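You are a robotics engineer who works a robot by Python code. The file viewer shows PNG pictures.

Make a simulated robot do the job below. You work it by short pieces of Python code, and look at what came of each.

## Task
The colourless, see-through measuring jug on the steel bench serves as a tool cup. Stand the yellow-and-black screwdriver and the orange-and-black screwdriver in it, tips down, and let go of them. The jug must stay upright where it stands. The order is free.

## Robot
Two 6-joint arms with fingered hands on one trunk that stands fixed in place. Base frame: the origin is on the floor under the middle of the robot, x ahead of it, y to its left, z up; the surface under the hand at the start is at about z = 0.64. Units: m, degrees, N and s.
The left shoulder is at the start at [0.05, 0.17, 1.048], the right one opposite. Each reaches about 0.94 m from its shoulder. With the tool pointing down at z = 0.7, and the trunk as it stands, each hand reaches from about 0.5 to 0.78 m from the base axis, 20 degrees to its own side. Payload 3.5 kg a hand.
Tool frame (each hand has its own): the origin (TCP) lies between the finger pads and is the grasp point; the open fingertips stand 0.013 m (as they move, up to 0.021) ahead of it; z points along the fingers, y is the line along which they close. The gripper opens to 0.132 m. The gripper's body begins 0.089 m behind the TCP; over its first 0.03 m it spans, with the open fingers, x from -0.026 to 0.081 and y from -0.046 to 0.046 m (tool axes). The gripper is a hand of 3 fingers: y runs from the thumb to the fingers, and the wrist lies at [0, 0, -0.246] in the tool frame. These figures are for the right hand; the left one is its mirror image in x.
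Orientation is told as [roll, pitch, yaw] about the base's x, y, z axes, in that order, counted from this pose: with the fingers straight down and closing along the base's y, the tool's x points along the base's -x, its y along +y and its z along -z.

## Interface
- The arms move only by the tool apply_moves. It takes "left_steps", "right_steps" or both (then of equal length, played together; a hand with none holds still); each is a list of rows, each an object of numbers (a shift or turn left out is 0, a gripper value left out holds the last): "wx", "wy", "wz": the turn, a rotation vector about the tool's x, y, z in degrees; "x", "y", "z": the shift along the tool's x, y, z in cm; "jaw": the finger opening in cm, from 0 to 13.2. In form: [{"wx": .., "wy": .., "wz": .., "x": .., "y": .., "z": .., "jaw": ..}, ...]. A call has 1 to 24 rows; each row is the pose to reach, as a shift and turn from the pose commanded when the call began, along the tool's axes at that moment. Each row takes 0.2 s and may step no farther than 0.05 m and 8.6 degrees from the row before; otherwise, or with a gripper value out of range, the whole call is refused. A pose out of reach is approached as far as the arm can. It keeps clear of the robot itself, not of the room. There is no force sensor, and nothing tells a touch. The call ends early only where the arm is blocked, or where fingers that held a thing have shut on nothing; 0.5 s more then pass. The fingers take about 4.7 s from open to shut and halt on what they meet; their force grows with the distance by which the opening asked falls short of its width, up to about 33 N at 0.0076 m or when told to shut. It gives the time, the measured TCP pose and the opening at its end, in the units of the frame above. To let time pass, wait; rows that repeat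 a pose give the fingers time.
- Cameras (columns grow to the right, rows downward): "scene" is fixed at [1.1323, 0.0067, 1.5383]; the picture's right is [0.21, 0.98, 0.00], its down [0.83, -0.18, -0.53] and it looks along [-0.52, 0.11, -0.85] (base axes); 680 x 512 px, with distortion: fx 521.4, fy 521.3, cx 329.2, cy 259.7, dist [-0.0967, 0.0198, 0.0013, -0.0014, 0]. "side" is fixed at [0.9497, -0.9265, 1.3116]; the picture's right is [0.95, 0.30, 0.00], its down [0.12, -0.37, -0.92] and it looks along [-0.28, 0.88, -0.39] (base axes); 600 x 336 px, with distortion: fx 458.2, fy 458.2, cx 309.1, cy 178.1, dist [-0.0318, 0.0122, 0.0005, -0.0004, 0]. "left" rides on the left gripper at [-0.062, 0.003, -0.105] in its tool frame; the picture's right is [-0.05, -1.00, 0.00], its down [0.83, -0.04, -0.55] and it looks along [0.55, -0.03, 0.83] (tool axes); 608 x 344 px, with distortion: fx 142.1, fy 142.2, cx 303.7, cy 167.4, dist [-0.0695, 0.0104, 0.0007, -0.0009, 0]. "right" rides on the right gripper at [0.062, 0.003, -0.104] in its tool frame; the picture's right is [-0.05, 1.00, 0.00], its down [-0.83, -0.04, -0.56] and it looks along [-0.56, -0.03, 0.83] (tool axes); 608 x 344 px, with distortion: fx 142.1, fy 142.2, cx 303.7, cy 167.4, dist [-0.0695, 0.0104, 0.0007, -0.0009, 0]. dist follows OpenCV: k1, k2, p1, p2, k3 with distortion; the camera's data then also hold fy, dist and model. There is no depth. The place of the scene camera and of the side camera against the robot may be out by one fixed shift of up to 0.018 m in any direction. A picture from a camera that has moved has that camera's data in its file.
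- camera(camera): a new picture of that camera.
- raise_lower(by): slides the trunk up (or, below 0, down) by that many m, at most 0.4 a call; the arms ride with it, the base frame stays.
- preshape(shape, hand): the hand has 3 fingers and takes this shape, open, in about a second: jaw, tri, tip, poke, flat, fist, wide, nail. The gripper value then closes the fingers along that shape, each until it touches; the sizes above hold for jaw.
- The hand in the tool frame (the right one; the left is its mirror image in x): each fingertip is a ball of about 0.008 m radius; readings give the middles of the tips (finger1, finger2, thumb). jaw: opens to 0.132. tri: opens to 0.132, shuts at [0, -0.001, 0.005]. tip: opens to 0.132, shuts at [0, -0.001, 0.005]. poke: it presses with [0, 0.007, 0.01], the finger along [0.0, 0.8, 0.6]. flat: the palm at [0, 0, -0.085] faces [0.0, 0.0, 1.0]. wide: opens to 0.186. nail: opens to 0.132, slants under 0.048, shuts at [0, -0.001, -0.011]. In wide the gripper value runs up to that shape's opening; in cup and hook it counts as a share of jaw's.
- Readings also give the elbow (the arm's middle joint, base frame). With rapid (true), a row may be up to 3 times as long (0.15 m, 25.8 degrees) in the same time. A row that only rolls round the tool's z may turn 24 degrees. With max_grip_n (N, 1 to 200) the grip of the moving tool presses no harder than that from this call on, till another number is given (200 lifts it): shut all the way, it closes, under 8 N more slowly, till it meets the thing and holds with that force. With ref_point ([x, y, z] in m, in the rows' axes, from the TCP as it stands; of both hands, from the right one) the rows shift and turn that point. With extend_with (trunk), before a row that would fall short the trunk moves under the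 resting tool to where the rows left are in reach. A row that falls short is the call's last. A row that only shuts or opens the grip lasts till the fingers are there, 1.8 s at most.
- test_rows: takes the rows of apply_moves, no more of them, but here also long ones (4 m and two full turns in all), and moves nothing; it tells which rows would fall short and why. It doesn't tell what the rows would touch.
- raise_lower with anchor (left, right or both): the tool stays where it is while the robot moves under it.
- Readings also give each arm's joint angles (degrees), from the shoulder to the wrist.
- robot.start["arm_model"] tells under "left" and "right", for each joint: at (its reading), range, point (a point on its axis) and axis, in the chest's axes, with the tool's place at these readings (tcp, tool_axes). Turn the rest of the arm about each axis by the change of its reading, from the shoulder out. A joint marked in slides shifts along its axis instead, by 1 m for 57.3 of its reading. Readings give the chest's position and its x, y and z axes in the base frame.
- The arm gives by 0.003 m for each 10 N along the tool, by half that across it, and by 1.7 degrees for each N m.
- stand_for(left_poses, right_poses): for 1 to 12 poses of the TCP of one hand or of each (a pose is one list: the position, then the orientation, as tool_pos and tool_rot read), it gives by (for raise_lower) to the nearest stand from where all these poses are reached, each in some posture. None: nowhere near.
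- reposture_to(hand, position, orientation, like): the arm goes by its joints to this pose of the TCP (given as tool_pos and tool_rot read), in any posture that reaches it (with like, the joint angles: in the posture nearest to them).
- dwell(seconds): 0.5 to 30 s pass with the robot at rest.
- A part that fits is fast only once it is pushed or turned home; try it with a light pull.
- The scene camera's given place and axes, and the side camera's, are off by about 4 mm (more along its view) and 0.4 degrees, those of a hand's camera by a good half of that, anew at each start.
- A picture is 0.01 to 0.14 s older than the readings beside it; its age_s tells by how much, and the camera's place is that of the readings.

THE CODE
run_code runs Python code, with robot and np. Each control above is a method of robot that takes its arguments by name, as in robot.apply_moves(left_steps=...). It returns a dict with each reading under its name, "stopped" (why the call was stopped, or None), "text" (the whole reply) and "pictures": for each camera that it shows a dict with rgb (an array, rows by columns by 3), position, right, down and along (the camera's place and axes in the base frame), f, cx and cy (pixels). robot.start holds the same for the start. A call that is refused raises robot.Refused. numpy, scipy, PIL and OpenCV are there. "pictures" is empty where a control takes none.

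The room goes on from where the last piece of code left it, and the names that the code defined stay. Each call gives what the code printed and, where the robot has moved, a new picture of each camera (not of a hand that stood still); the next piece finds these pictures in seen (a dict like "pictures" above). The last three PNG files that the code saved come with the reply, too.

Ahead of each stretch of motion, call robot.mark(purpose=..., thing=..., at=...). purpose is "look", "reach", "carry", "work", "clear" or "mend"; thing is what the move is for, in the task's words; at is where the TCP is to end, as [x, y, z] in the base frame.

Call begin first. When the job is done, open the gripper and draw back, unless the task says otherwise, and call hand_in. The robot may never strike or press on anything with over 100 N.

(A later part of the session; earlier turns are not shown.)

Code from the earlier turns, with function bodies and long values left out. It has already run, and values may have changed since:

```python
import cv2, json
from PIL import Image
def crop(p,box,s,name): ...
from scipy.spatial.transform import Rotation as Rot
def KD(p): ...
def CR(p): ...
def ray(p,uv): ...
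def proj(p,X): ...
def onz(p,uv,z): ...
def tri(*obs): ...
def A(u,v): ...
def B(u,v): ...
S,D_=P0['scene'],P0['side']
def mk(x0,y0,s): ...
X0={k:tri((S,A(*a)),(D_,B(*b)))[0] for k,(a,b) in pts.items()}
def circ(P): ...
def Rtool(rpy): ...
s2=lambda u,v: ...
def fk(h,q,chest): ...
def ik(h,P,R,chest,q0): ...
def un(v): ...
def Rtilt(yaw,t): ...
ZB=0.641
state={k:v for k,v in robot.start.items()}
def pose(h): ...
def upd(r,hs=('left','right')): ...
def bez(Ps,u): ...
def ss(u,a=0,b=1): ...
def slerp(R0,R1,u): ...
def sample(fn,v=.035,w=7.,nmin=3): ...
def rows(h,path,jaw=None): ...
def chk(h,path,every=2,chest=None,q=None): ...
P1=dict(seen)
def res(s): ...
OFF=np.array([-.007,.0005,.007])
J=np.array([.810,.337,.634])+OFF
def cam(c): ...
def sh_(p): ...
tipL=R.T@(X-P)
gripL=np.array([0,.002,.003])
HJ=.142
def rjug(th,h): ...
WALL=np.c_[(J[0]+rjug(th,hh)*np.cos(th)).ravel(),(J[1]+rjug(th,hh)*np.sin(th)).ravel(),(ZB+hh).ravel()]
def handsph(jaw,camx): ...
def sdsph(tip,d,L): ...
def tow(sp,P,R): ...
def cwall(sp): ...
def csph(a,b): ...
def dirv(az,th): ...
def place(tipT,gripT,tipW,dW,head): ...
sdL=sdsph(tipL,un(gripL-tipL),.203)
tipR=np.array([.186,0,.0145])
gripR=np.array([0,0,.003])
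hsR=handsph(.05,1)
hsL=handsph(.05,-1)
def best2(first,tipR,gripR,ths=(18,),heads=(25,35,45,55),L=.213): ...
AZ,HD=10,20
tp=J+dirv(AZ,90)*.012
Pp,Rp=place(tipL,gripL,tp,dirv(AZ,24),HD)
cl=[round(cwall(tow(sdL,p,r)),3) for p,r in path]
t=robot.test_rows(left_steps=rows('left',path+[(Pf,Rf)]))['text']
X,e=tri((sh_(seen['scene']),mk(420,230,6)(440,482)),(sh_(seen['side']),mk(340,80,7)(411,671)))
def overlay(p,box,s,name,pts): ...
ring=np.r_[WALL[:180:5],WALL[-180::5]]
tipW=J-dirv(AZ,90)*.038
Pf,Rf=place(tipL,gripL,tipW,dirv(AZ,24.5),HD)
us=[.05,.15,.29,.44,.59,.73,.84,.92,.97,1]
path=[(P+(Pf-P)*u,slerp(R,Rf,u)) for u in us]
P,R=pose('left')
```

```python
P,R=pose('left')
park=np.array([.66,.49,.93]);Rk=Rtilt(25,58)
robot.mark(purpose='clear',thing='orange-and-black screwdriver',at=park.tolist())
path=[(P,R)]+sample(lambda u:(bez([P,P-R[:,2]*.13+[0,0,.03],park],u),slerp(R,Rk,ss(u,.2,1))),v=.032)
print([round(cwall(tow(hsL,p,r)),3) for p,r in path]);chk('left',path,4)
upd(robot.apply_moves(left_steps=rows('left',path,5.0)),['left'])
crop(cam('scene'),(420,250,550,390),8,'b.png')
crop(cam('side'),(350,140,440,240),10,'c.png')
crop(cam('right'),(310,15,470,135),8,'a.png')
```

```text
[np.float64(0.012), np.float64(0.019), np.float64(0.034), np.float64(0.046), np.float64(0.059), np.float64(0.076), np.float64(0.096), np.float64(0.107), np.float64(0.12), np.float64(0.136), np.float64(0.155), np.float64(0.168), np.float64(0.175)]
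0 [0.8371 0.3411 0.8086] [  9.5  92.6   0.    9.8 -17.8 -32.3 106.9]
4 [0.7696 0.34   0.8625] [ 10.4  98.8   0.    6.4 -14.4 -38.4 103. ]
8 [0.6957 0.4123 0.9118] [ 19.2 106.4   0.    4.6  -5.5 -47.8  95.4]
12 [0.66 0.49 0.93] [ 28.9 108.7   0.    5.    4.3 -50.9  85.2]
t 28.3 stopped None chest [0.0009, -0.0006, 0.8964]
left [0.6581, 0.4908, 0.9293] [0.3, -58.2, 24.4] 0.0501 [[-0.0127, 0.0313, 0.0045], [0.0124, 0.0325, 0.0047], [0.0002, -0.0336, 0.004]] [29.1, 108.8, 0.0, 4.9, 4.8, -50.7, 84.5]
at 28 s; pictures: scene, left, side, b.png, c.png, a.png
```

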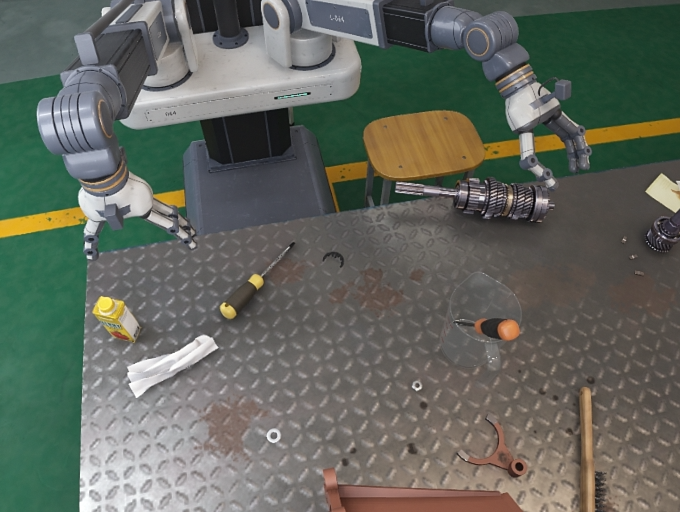

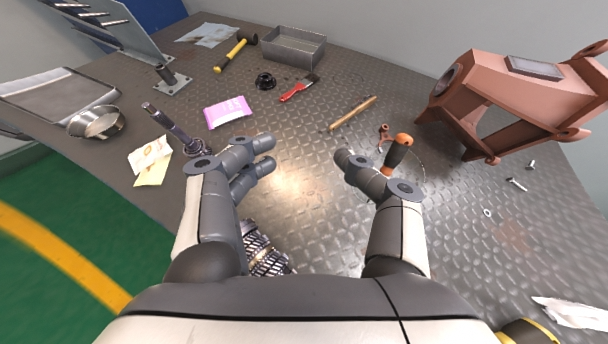

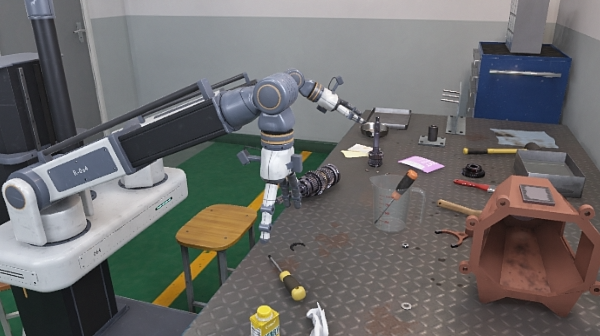

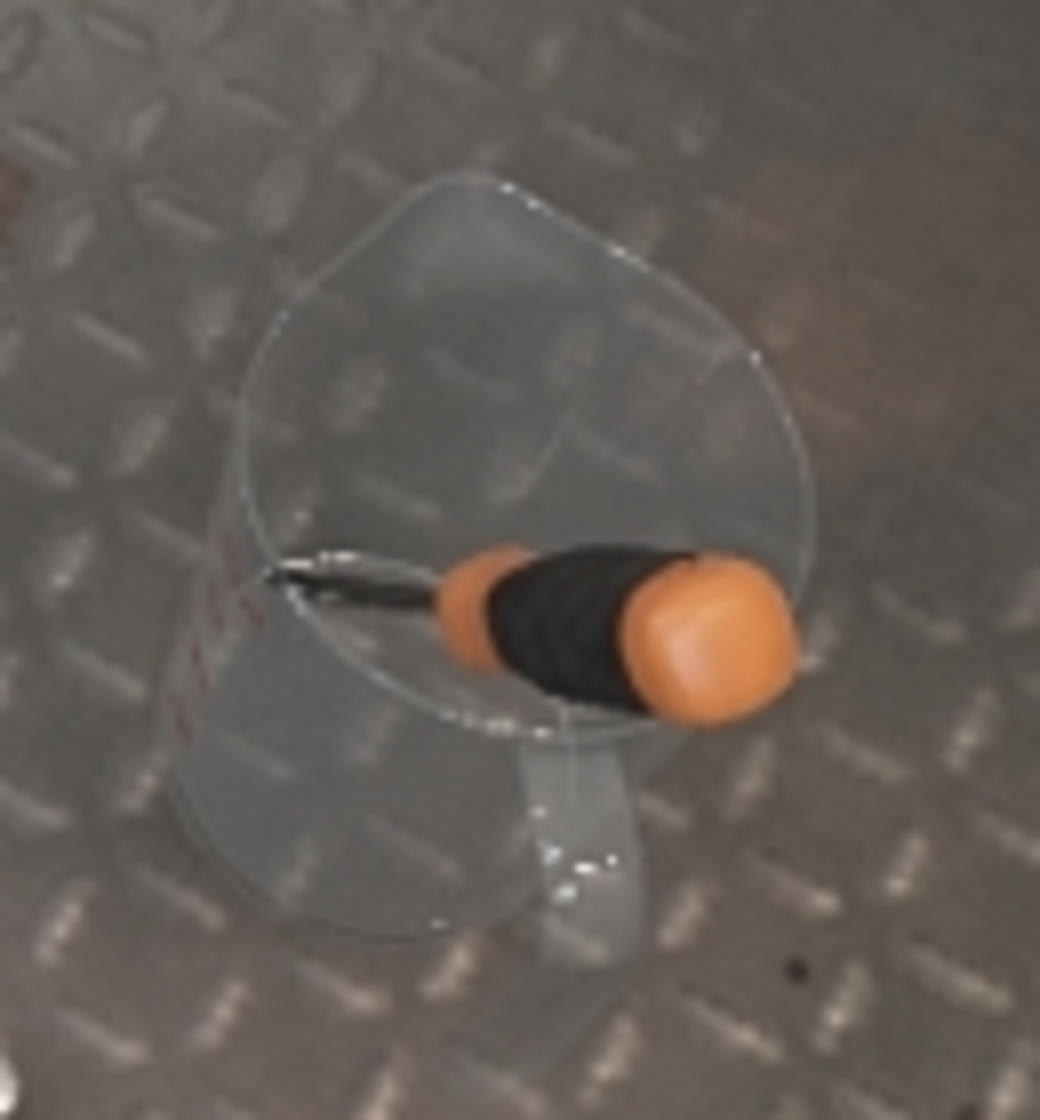

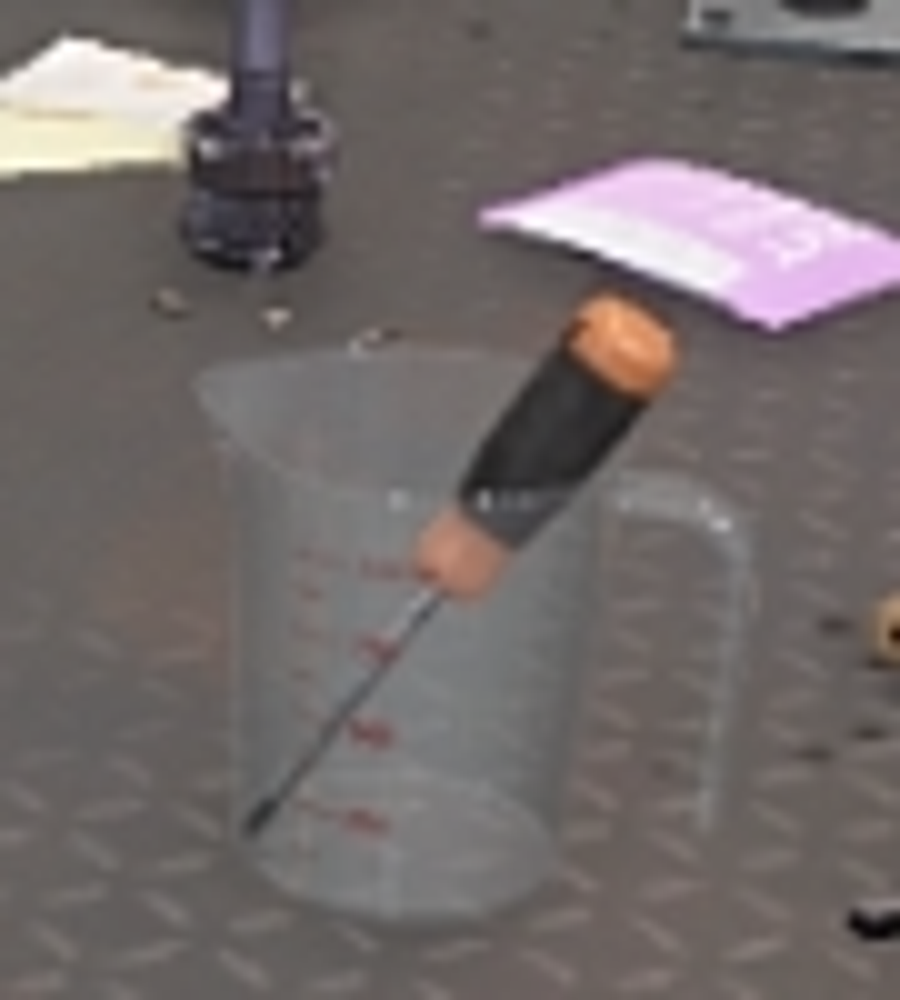

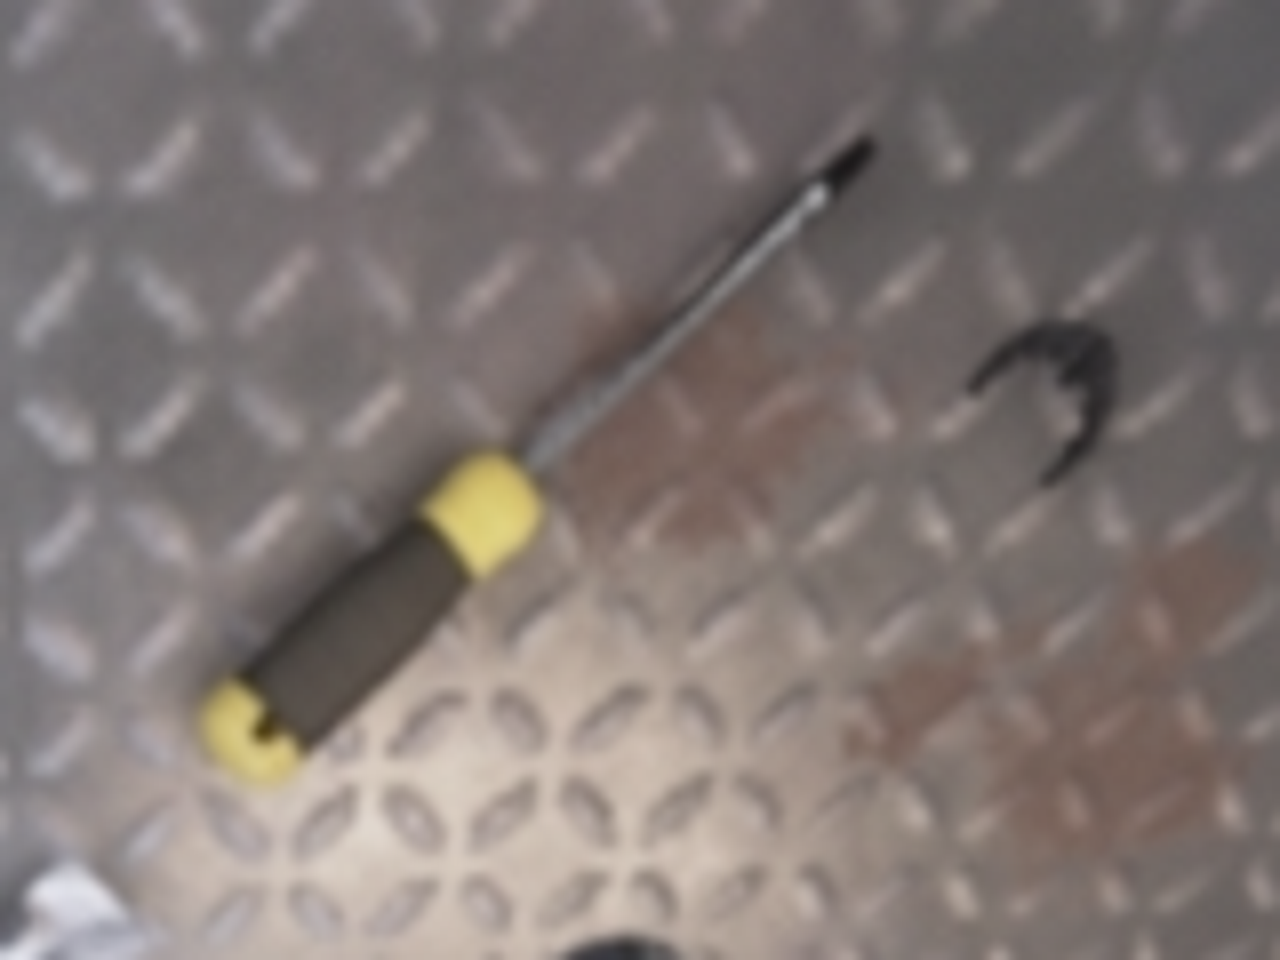

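```python
P3=dict(seen);pr=cam('right')
sc,sd_=sh_(seen['scene']),sh_(seen['side']);b=mk(420,250,8);c=mk(350,140,10)
t1,e1=tri((sc,b(268,574)),(sd_,c(249,832)));c1,e2=tri((sc,b(708,640)),(sd_,c(623,345)))
d1=un(c1-t1);print(t1,c1,e1,e2,np.degrees(np.arccos(d1[2])),np.degrees(np.arctan2(d1[1],d1[0])))
first=sdsph(t1,d1,.203)
r_=mk(310,15,8)
yt=onz(pr,r_(872,142),ZB+.002);yn=onz(pr,r_(522,474),ZB+.0115);yc=onz(pr,r_(255,730),ZB+.0175)
print(yt,yn,yc,'fixed',X0['ytip']+OFF,onz(sh_(S),mk(210,235,12)(215,905),ZB+.0175),np.linalg.norm(yc-yt))
res_=best2(first,tipR,gripR,ths=(20,24),heads=(25,35,45))
def fall(az,t,al,la):
    tw=J-dirv(az,90)*al+dirv(az+90,90)*la;tw[2]=ZB+.004
    for tt in np.arange(t,45,1.):
        s=sdsph(tw,dirv(az,tt),.213)
        if cwall(s)<0: return tt-t,'rim'
        if csph(s,first)<0: return tt-t,'first'
for o in res_[:40]: print(o,fall(*o[1:5]))
```

```text
[0.757  0.3269 0.6458] [0.8556 0.3483 0.8115] [0.0007, 0.0007] [0.0018, 0.0018] 31.319420565815477 12.271322706750643
[0.5137 0.0558 0.643 ] [ 0.5862 -0.0249  0.6525] [ 0.6493 -0.0938  0.6585] fixed [0.5127 0.0612 0.6432] [ 0.6511 -0.09    0.6585] 0.20249891492214978
(np.float64(0.0127), -150, 20, 0.02, -0.028, 45, [0.0087, 0.0197, 0.0144, 0.0554, 0.6481]) (np.float64(4.0), 'rim')
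(np.float64(0.0127), -150, 20, 0.02, -0.028, 35, [0.0087, 0.0197, 0.016, 0.0586, 0.6457]) (np.float64(4.0), 'rim')
(np.float64(0.0127), -150, 20, 0.02, -0.028, 25, [0.0087, 0.0197, 0.0177, 0.062, 0.6515]) (np.float64(4.0), 'rim')
(np.float64(0.0104), -180, 20, 0.01, -0.015, 45, [0.0064, 0.0118, 0.014, 0.0571, 0.644]) (np.float64(4.0), 'rim')
(np.float64(0.0104), -180, 20, 0.01, -0.015, 35, [0.0064, 0.0118, 0.0153, 0.0604, 0.6453]) (np.float64(4.0), 'rim')
(np.float64(0.0104), -180, 20, 0.01, -0.015, 25, [0.0064, 0.0118, 0.0163, 0.0639, 0.6556]) (np.float64(4.0), 'rim')
(np.float64(0.0097), -165, 20, 0.02, -0.028, 45, [0.0057, 0.0184, 0.0153, 0.0519, 0.6533]) (np.float64(5.0), 'rim')
(np.float64(0.0097), -165, 20, 0.02, -0.028, 35, [0.0057, 0.0184, 0.0171, 0.0549, 0.6533]) (np.float64(5.0), 'rim')
(np.float64(0.0097), -165, 20, 0.02, -0.028, 25, [0.0057, 0.0184, 0.0186, 0.0582, 0.6616]) (np.float64(5.0), 'rim')
(np.float64(0.0095), -150, 24, 0.03, -0.018, 25, [0.0086, 0.0103, 0.0095, 0.0614, 0.6581]) (np.float64(4.0), 'rim')
(np.float64(0.0094), -165, 24, 0.03, -0.018, 25, [0.0095, 0.0094, 0.0095, 0.0589, 0.6657]) (np.float64(6.0), 'rim')
(np.float64(0.009), -135, 24, 0.03, -0.018, 35, [0.005, 0.0098, 0.0097, 0.0597, 0.6485]) (np.float64(2.0), 'rim')
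(np.float64(0.009), -135, 24, 0.03, -0.018, 25, [0.005, 0.0098, 0.0115, 0.063, 0.6501]) (np.float64(2.0), 'rim')
(np.float64(0.009), -135, 20, 0.02, -0.028, 45, [0.005, 0.0175, 0.0154, 0.0578, 0.6436]) (np.float64(2.0), 'rim')
(np.float64(0.009), -135, 20, 0.02, -0.028, 35, [0.005, 0.0175, 0.0167, 0.0613, 0.6384]) (np.float64(2.0), 'rim')
(np.float64(0.009), -135, 20, 0.02, -0.028, 25, [0.005, 0.0175, 0.0183, 0.065, 0.6415]) (np.float64(2.0), 'rim')
(np.float64(0.0089), -165, 20, 0.01, -0.015, 45, [0.0068, 0.0089, 0.0123, 0.061, 0.64]) (np.float64(3.0), 'rim')
(np.float64(0.0089), -165, 20, 0.01, -0.015, 35, [0.0068, 0.0089, 0.0135, 0.0645, 0.6395]) (np.float64(3.0), 'rim')
(np.float64(0.0089), -165, 20, 0.01, -0.015, 25, [0.0068, 0.0089, 0.0149, 0.068, 0.6473]) (np.float64(3.0), 'rim')
(np.float64(0.0085), -135, 24, 0.03, -0.018, 45, [0.005, 0.0098, 0.0085, 0.0564, 0.6543]) (np.float64(2.0), 'rim')
(np.float64(0.0081), -105, 20, 0.03, -0.018, 45, [0.0094, 0.0081, 0.0172, 0.0486, 0.6518]) (np.float64(6.0), 'rim')
(np.float64(0.0081), -105, 20, 0.03, -0.018, 35, [0.0094, 0.0081, 0.0169, 0.0528, 0.6414]) (np.float64(6.0), 'rim')
(np.float64(0.0081), -105, 20, 0.03, -0.018, 25, [0.0094, 0.0081, 0.0168, 0.057, 0.6401]) (np.float64(6.0), 'rim')
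(np.float64(0.008), -120, 20, 0.03, -0.018, 45, [0.0094, 0.008, 0.0142, 0.0486, 0.6534]) (np.float64(6.0), 'rim')
(np.float64(0.008), -120, 20, 0.03, -0.018, 35, [0.0094, 0.008, 0.0158, 0.0524, 0.6452]) (np.float64(6.0), 'rim')
(np.float64(0.008), -120, 20, 0.03, -0.018, 25, [0.0094, 0.008, 0.017, 0.0564, 0.6455]) (np.float64(6.0), 'rim')
(np.float64(0.008), -180, 24, 0.03, -0.018, 35, [0.008, 0.008, 0.0092, 0.052, 0.6613]) (np.float64(5.0), 'rim')
(np.float64(0.008), -180, 24, 0.03, -0.018, 25, [0.008, 0.008, 0.0105, 0.0552, 0.6724]) (np.float64(5.0), 'rim')
(np.float64(0.0075), -135, 20, 0.03, -0.018, 45, [0.0094, 0.0075, 0.0107, 0.0478, 0.6554]) (np.float64(6.0), 'rim')
(np.float64(0.0075), -135, 20, 0.03, -0.018, 35, [0.0094, 0.0075, 0.0125, 0.0514, 0.6497]) (np.float64(6.0), 'rim')
(np.float64(0.0075), -135, 20, 0.03, -0.018, 25, [0.0094, 0.0075, 0.0146, 0.0551, 0.6523]) (np.float64(6.0), 'rim')
(np.float64(0.0075), -150, 24, 0.03, -0.018, 35, [0.0086, 0.0103, 0.0075, 0.0582, 0.6532]) (np.float64(4.0), 'rim')
(np.float64(0.0075), -165, 24, 0.03, -0.018, 35, [0.0095, 0.0094, 0.0075, 0.0557, 0.6574]) (np.float64(6.0), 'rim')
(np.float64(0.0073), -180, 24, 0.03, -0.018, 45, [0.008, 0.008, 0.0073, 0.049, 0.6584]) (np.float64(5.0), 'rim')
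(np.float64(0.007), 135, 20, 0.02, 0.028, 25, [0.0081, 0.0104, 0.007, 0.0651, 0.6403]) (np.float64(5.0), 'rim')
(np.float64(0.0069), 135, 20, 0.02, 0.028, 35, [0.0081, 0.0104, 0.0069, 0.0603, 0.6299]) (np.float64(5.0), 'rim')
(np.float64(0.0068), 135, 20, 0.02, 0.028, 45, [0.0081, 0.0104, 0.0068, 0.0557, 0.6309]) (np.float64(5.0), 'rim')
(np.float64(0.0066), -90, 20, 0.03, -0.018, 45, [0.0094, 0.0066, 0.0169, 0.0481, 0.6512]) (np.float64(6.0), 'rim')
(np.float64(0.0066), -90, 20, 0.03, -0.018, 35, [0.0094, 0.0066, 0.0169, 0.0526, 0.6393]) (np.float64(6.0), 'rim')
(np.float64(0.0066), -90, 20, 0.03, -0.018, 25, [0.0094, 0.0066, 0.017, 0.0517, 0.6374]) (np.float64(6.0), 'rim')
at 28 s; pictures: none, as the robot has not moved
```

```python
from scipy.optimize import minimize
chest=np.array(state['chest position'])
def plan2(x,az,hd,tipR,gripR,full=False):
    al,la,t,ex,ey,t0=x
    tw=J-dirv(az,90)*al/100+dirv(az+90,90)*la/100;tw[2]=ZB+.005
    te=J+dirv(az,90)*ex/100+dirv(az+90,90)*ey/100;te[2]=ZB+HJ+.025
    ps=[place(tipR,gripR,te+(tw-te)*u,dirv(az,10*(t0+(t-t0)*u)),hd) for u in np.linspace(0,1,9)]
    sdT=sdsph(tipR,un(gripR-tipR),.214)
    c1=min(cwall(tow(sdT,*p))-(.004 if i<7 else 0) for i,p in enumerate(ps));c2=min(csph(tow(sdT,*p),first)-(.003 if i<7 else 0) for i,p in enumerate(ps))
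    h=tow(hsR,*ps[-1]);c3=cwall(h);c4=csph(h,first)
    re=max(np.linalg.norm(p-r[:,2]*.246-[.05,-.171,.897]) for p,r in ps)
    if full: return ps,np.round([c1,c2,c3,c4,re],4)
    return -t+300*(max(0,.0055-c1)+max(0,.006-c2)+max(0,.009-c3)+max(0,.01-c4)+max(0,re-.69))+.05*abs(t-t0)
for gt in (12,):
  Rg_=Rot.from_euler('y',-gt,degrees=True).as_matrix();tR=gripR+Rg_@(tipR-gripR);print(gt,tR)
  for az,la0 in((-95,-2),(-75,-2),(90,2),(110,2),(130,2)):
    for hd in(15,35,55):
        s=minimize(plan2,[3,la0,2,1.5,la0,1.5],args=(az,hd,tR,gripR),method='Nelder-Mead',options=dict(maxfev=250))
        ps,cl=plan2(s.x,az,hd,tR,gripR,True)
        q=[-26,105,0,14,0,-40,-90];qs=[]
        for p,r in ps: q=ik('right',p,r,chest,q);qs.append(q)
        print(az,hd,s.x.round(2),cl,qs[0][4:].round(),qs[-1][4:].round())
```

```text
12 [0.1795 0.     0.0529]
-95 15 [ 3.52 -1.72  2.51  1.25 -2.1   1.46] [0.0055 0.006  0.0127 0.0515 0.6336] [-40. -29. -37.] [-90. -16.  25.]
-95 35 [ 3.52 -1.72  2.51  1.25 -2.1   1.46] [0.0055 0.006  0.0132 0.0574 0.6287] [  28.  -19. -107.] [ 134.  -15. -207.]
-95 55 [ 3.52 -1.72  2.51  1.25 -2.1   1.46] [0.0055 0.006  0.0151 0.0491 0.6638] [  73.  -37. -154.] [ 114.  -39. -193.]
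-75 15 [ 3.37 -1.97  2.22  1.39 -1.85  1.53] [0.0055 0.006  0.0155 0.0429 0.6566] [-29. -32. -45.] [-49. -20. -16.]
-75 35 [ 3.37 -1.97  2.22  1.39 -1.85  1.53] [0.0055 0.006  0.0151 0.0529 0.6442] [  29.  -24. -104.] [  79.  -12. -150.]
-75 55 [ 3.37 -1.97  2.22  1.39 -1.85  1.53] [0.0055 0.006  0.0163 0.0439 0.6722] [  70.  -40. -147.] [  98.  -38. -174.]
90 15 [ 3.37  1.94  1.37  1.94  4.22 -0.88] [0.0055 0.006  0.0167 0.0452 0.69  ] [-43. -36. -38.] [-56. -37. -42.]
90 35 [3.52 1.69 1.94 1.7  3.24 0.18] [0.0055 0.006  0.0093 0.0259 0.6894] [ -5. -31. -87.] [-13. -30. -92.]
90 55 [3.17 2.24 1.38 1.45 3.96 0.26] [0.0055 0.006  0.0199 0.0263 0.6898] [  37.  -40. -130.] [  35.  -37. -138.]
110 15 [2.57 2.37 1.87 1.82 2.97 0.27] [0.0094 0.006  0.009  0.0529 0.6896] [-46. -41. -46.] [-70. -37. -34.]
110 35 [2.61 2.88 2.16 1.02 2.52 1.53] [0.0055 0.0071 0.0113 0.0479 0.6899] [-16. -35. -89.] [-26. -24. -84.]
110 55 [2.78 2.25 1.98 0.82 3.05 0.68] [0.0087 0.0061 0.0097 0.0336 0.6896] [  34.  -41. -131.] [  30.  -34. -141.]
130 15 [2.28 2.16 1.9  1.61 1.97 1.9 ] [0.0129 0.0062 0.009  0.0611 0.6867] [-68. -42. -40.] [-84. -35. -20.]
130 35 [2.26 2.   1.83 1.43 2.11 1.81] [0.0141 0.006  0.009  0.0496 0.6601] [-24. -28. -84.] [-35. -14. -72.]
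130 55 [3.35 1.66 1.92 0.91 2.26 1.92] [0.0071 0.006  0.009  0.0348 0.6756] [  24.  -38. -135.] [  41.  -28. -154.]
at 28 s; pictures: none, as the robot has not moved
```

```python
ya=un(yc-yt);yawY=np.degrees(np.arctan2(ya[1],ya[0]))
RY=Rtilt(yawY,-10)
GY=yc+[.0005,.001,0]-ya*.0155;GY[2]=ZB+.0145;GY=GY-RY[:,2]*.0045
preY=GY-RY[:,2]*.055
print(yawY,GY,RY[:,2])
P,R=pose('right')
path=sample(lambda u:(bez([P,preY-RY[:,2]*.08,preY],u),slerp(R,RY,u)),v=.02)
chk('right',path,3)
robot.mark(purpose='reach',thing='yellow-and-black screwdriver',at=GY.round(4).tolist())
upd(robot.apply_moves(right_steps=rows('right',path,np.linspace(12.5,5.5,len(path)))),['right'])
crop(cam('right'),(200,0,420,210),5,'a.png')
crop(cam('scene'),(160,220,310,340),7,'b.png')
crop(cam('side'),(250,220,350,320),9,'c.png')
```

```text
-47.815345519656084 [ 0.64   -0.0819  0.6599] [-0.1166  0.1287 -0.9848]
0 [ 0.6466 -0.1758  0.8967] [   0.5  112.3    0.    13.    -0.  -112.7  -89.4]
3 [ 0.6495 -0.1471  0.8545] [  -1.8  108.4    0.    12.7    1.2 -110.5  -77.1]
6 [ 0.651  -0.1188  0.8045] [  -3.7  103.8    0.    12.5    3.2 -107.7  -62.6]
9 [ 0.6496 -0.0973  0.7513] [  -4.7   98.8    0.    12.3    5.9 -104.2  -47.2]
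12 [ 0.6464 -0.089   0.7141] [  -4.6   95.4    0.    12.     8.1 -101.4  -36.4]
t 32.0 stopped None chest [0.0009, -0.0006, 0.8964]
right [0.6461, -0.0878, 0.7166] [0.1, 10.2, -47.9] 0.0544 [[0.0116, 0.0352, 0.0037], [-0.012, 0.0353, 0.0057], [-0.001, -0.0351, 0.0043]] [-4.4, 95.6, 0.0, 11.9, 8.4, -101.6, -36.5]
at 32 s; pictures: scene, right, side, a.png, b.png, c.png
```

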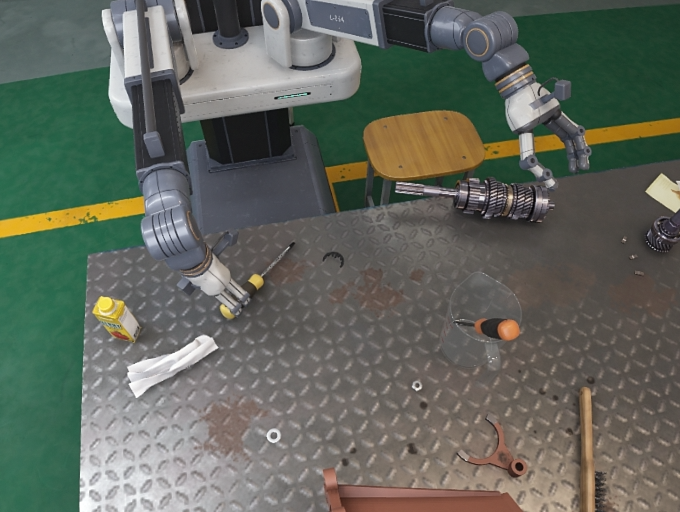

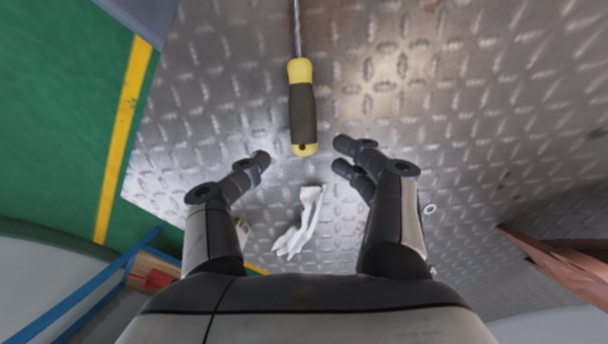

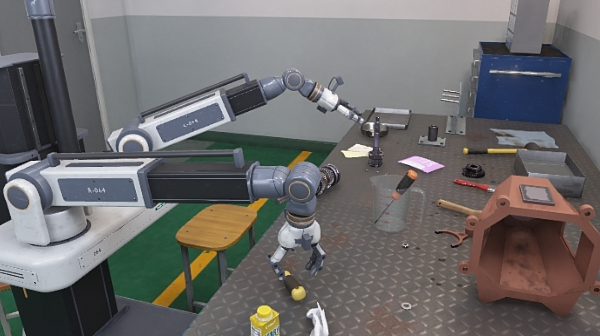

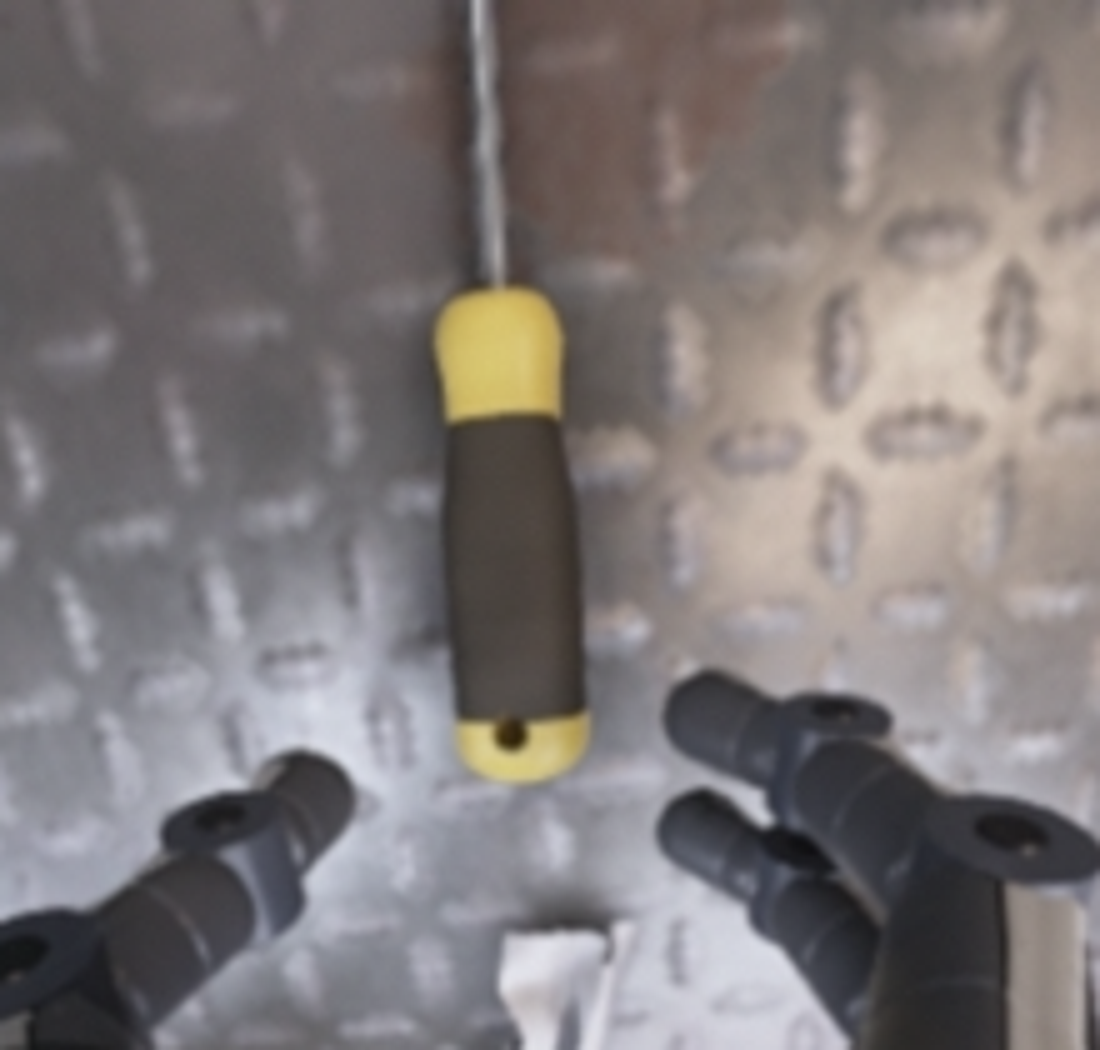

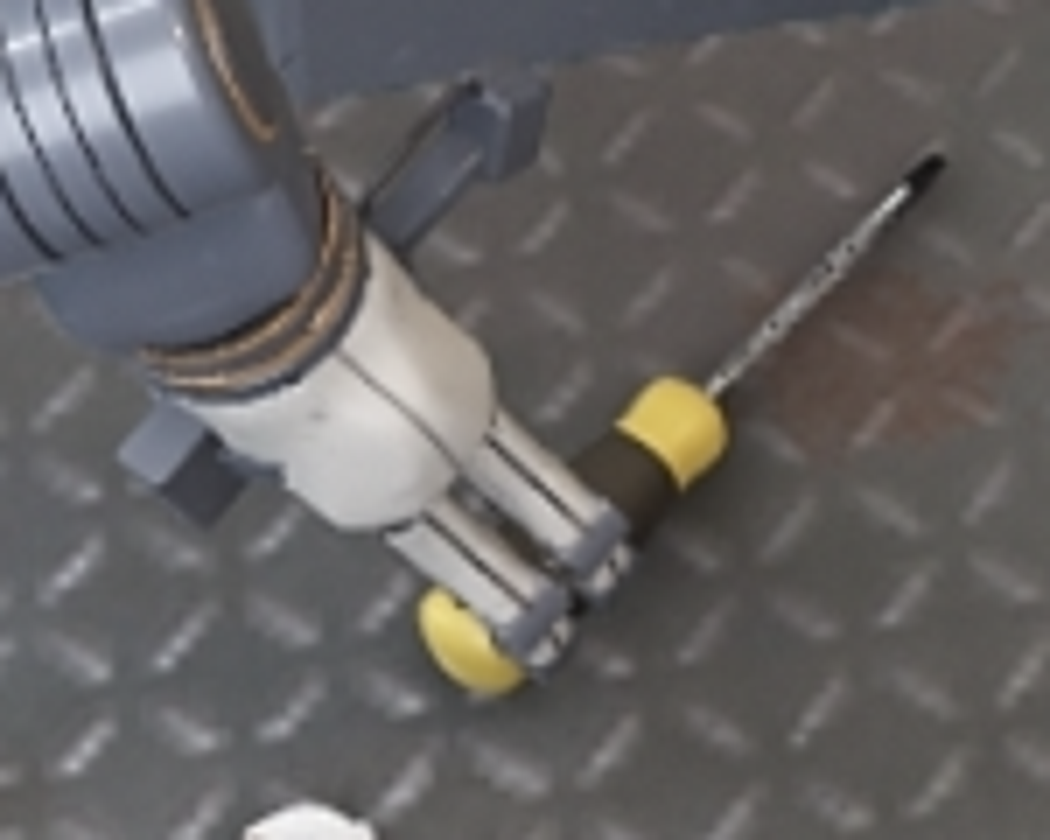

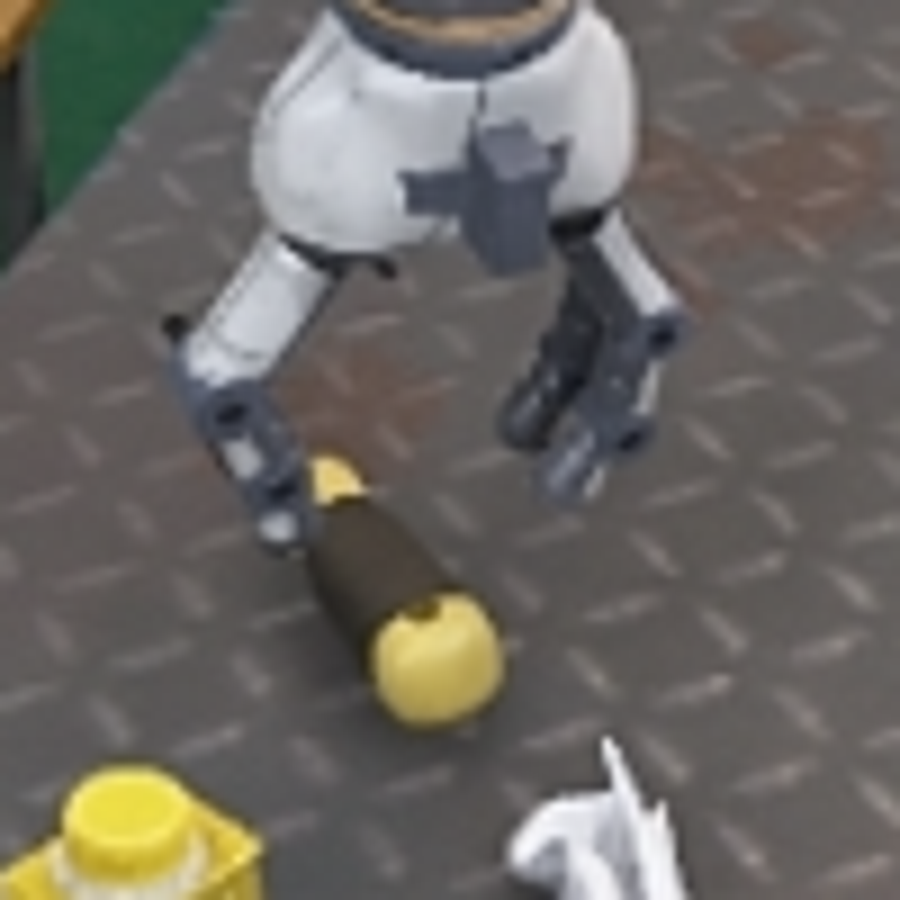

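```python
r2=mk(200,0,5);p=seen['right']
hole=onz(p,r2(511,734),ZB+.033);mid=onz(p,r2(514,560),ZB+.015);cap=onz(p,r2(523,725),ZB+.017);sh=onz(p,r2(481,5),ZB+.006)
print(hole,mid,cap,sh,X0['yhole']+OFF)
print(tri((p,r2(511,734)),(pr,r_(266,731)),(sh_(D_),B(286,688))))
print(tri((p,(429.5,209.5)),(P1['right'],(348.5,182.3))),X0['washer']+OFF)
ya=un(cap-sh);print(np.degrees(np.arctan2(ya[1],ya[0])))
hax=cap+ya*((hole-cap)@ya);print(hax,hax-ya*.0115,GY+RY[:,2]*.0045)
print('dia',np.linalg.norm(onz(p,r2(446,560),ZB+.015)-onz(p,r2(581,560),ZB+.015)))
```

```text
[ 0.6435 -0.0896  0.674 ] [ 0.621  -0.0611  0.656 ] [ 0.6469 -0.0895  0.658 ] [0.5497 0.0166 0.647 ] [ 0.6472 -0.0903  0.6722]
(array([ 0.6462, -0.0915,  0.6714]), [0.0025, 0.0025, 0.0017])
(array([ 0.8965, -0.0415,  0.639 ]), [0.0009, 0.0009]) [ 0.8959 -0.0414  0.6419]
-47.53553213040968
[ 0.6462 -0.0888  0.6579] [ 0.6385 -0.0804  0.657 ] [ 0.6395 -0.0814  0.6555]
dia 0.031005485930590847
at 32 s; pictures: none, as the robot has not moved
```

```python
GY=np.array([.6392,-.081,ZB+.0142])-RY[:,2]*.0045
robot.mark(purpose='reach',thing='yellow-and-black screwdriver',at=GY.round(4).tolist())
P,R=pose('right')
path=sample(lambda u:(P+(GY-P)*u,slerp(R,RY,u)),v=.02)
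upd(robot.apply_moves(right_steps=rows('right',path,5.0)),['right'])
if np.linalg.norm(pose('right')[0]-GY)<.004:
    upd(robot.apply_moves(right_steps=[{'jaw':0}],max_grip_n=25),['right'])
crop(cam('right'),(200,0,420,210),5,'a.png')
crop(cam('scene'),(160,220,310,340),7,'b.png')
crop(cam('side'),(250,220,350,320),9,'c.png')
```

```text
t 33.5 stopped None chest [0.0009, -0.0006, 0.8964]
right [0.6397, -0.0834, 0.6592] [0.1, 9.6, -47.9] 0.05 [[0.0123, 0.0338, 0.0054], [-0.0116, 0.0331, 0.0055], [-0.0001, -0.0333, 0.0042]] [-5.2, 90.5, 0.0, 11.4, 7.7, -96.1, -36.5]
t 35.9 stopped None chest [0.0009, -0.0006, 0.8964]
right [0.6403, -0.0828, 0.6586] [0.2, 9.7, -47.9] 0.023 [[0.0114, 0.021, 0.0053], [-0.0114, 0.0144, 0.0055], [0.0002, -0.0196, 0.003]] [-5.2, 90.4, 0.0, 11.4, 7.8, -96.1, -36.5]
at 36 s; pictures: scene, right, side, a.png, b.png, c.png
```

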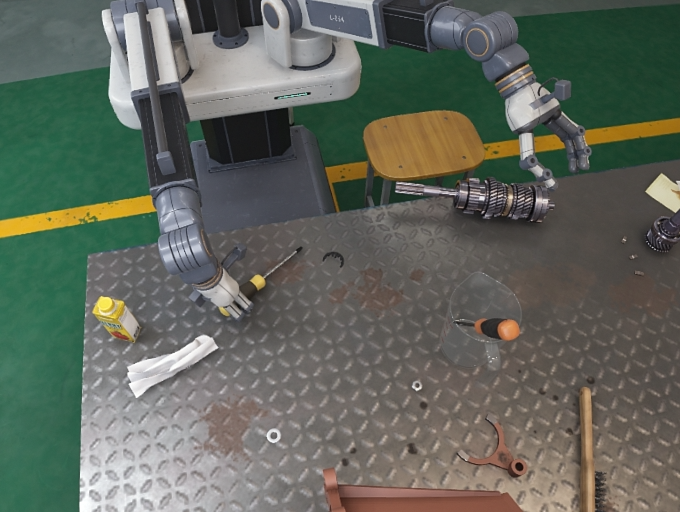

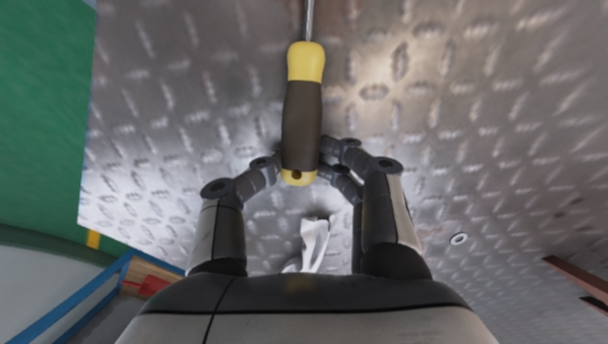

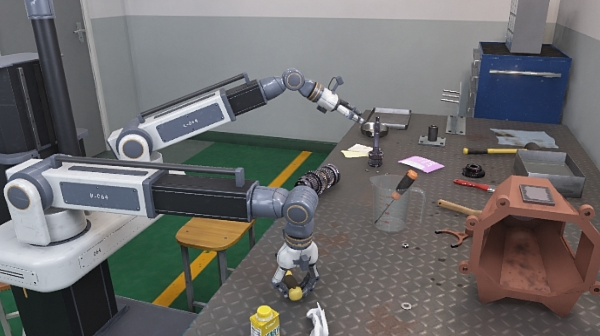

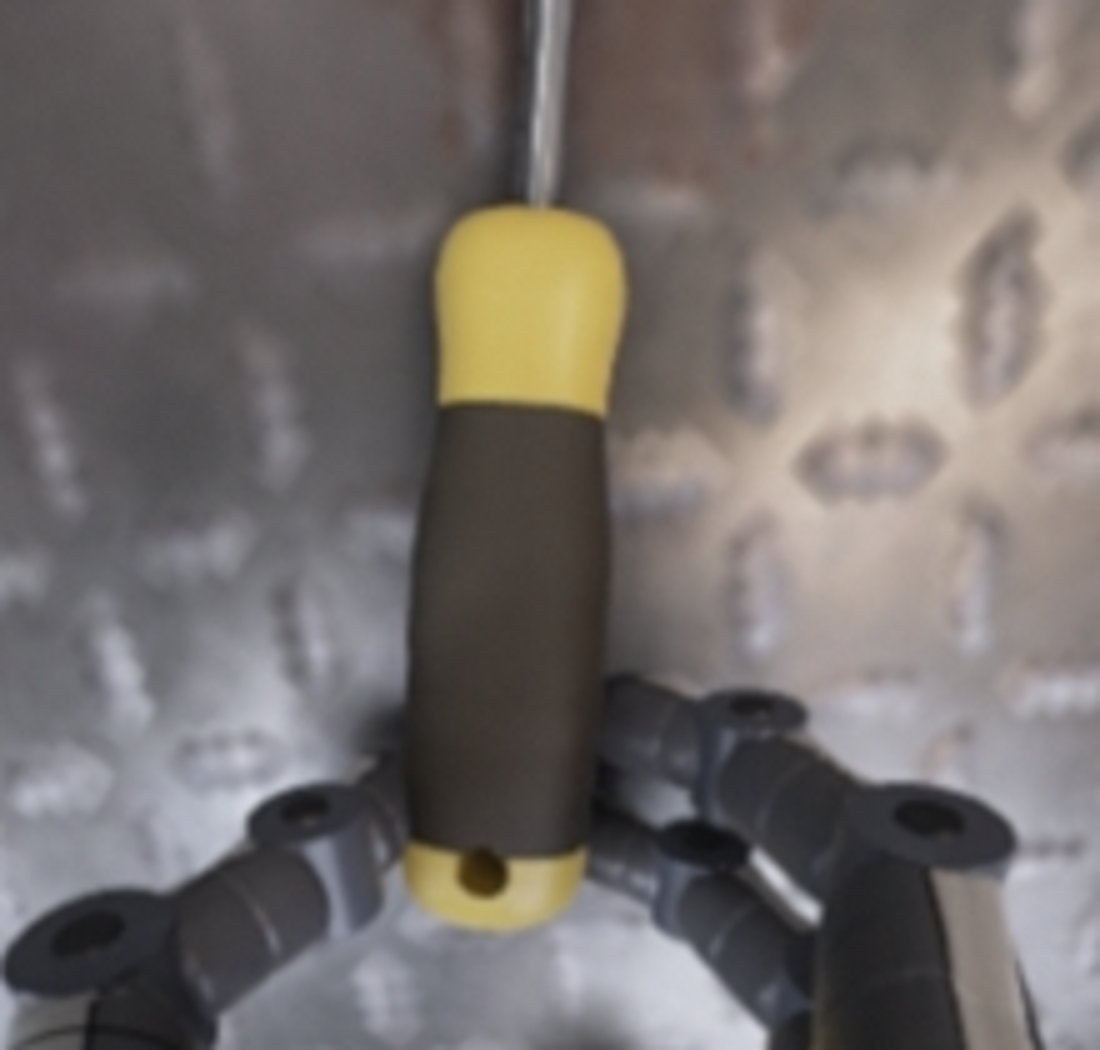

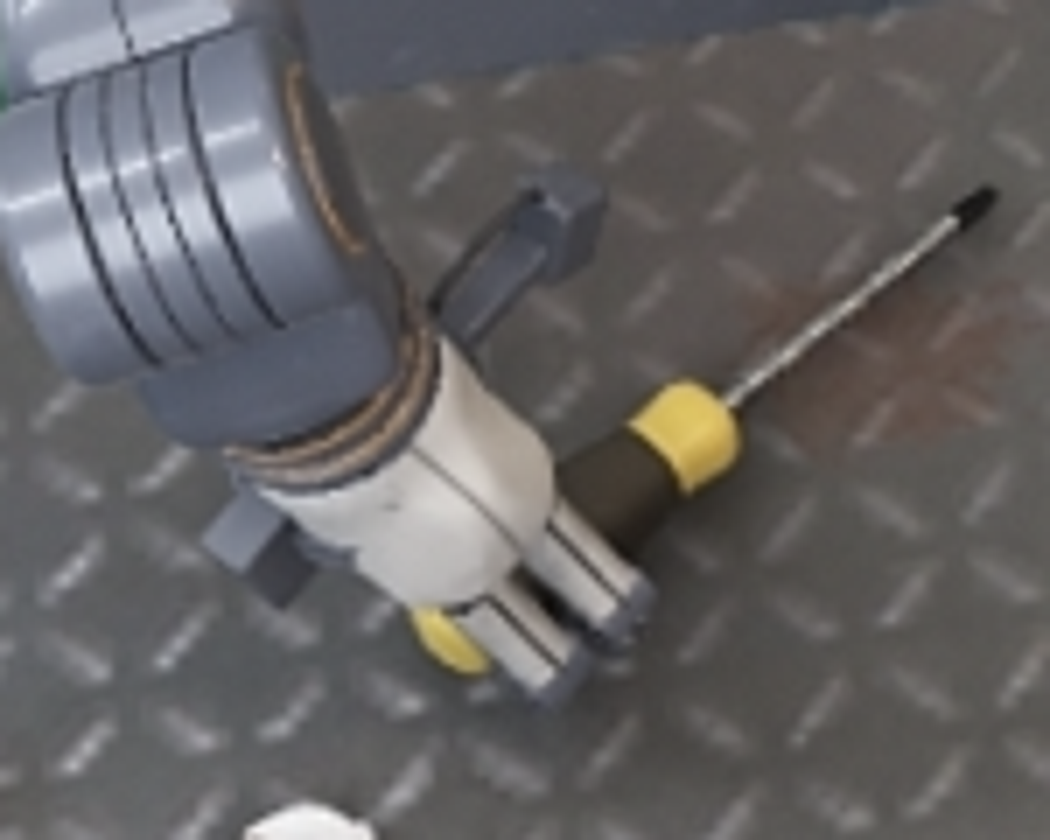

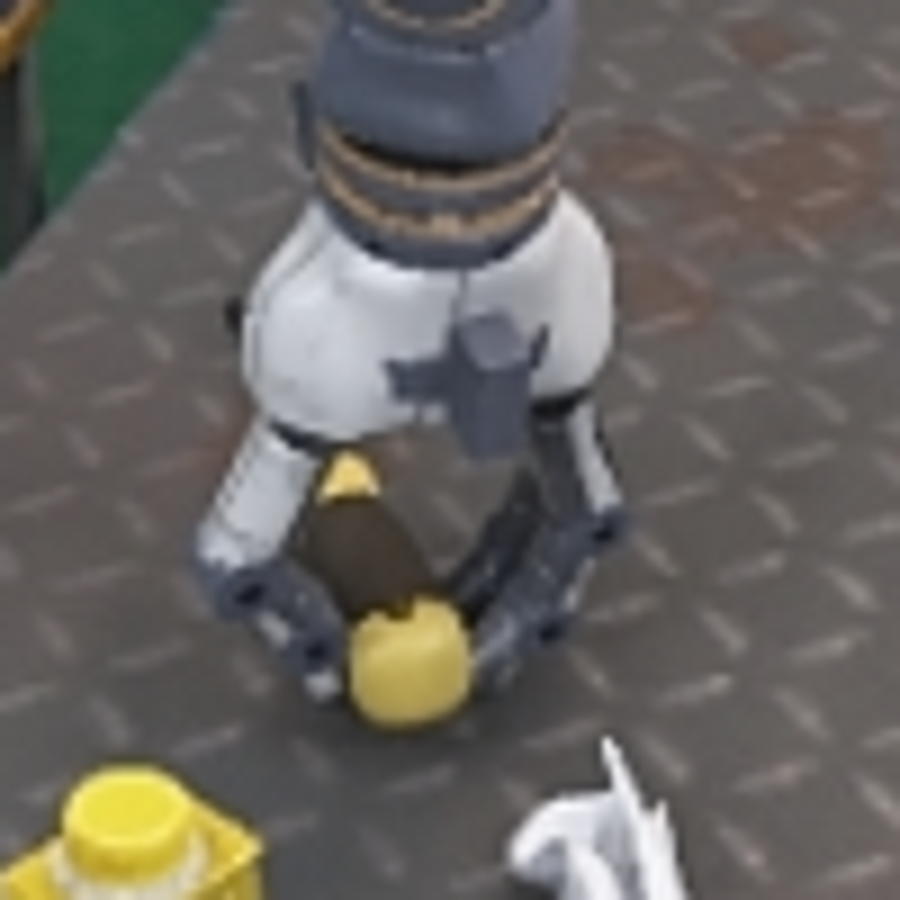

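```python
import time
a0=seen['right']['rgb'].astype(float);time.sleep(1.5)
r=robot.camera(camera='right');print(r['text']);p=r['pictures']['right']
def ymask(im): im=im.astype(float);return (im[...,0]>150)&(im[...,1]>130)&(im[...,0]-im[...,2]>60)
for im in(a0,p['rgb']):
    m=ymask(im);
    for y0,y1 in((20,100),(160,200)):
        yy,xx=np.nonzero(m[y0:y1,270:340]);print(xx.mean()+270,yy.mean()+y0,len(xx))
P,R=pose('right')
tw=onz(sh_(seen['scene']),mk(160,220,7)(996,191),ZB+.002)+[.0005,-.002,0]
capw=onz(p,r2(496,860),ZB+.017);colw=onz(p,r2(531,290),ZB+.012)
print(R.T@(tw-P),R.T@(colw-P),R.T@(capw-P),R.T@(onz(p,r2(483,872),ZB+.032)-P))
crop(p,(250,110,370,220),9,'a.png')
```

```text
taken
305.64902723735406 61.26614785992218 1285
296.9861111111111 178.10648148148147 216
305.6497305619707 61.26866820631255 1299
297.4688796680498 177.84647302904565 241
[0.185  0.0222 0.0475] [0.0729 0.0035 0.0182] [-0.01   -0.0066 -0.0011] [-0.0023 -0.0076 -0.015 ]
at 36 s; pictures: a.png
```

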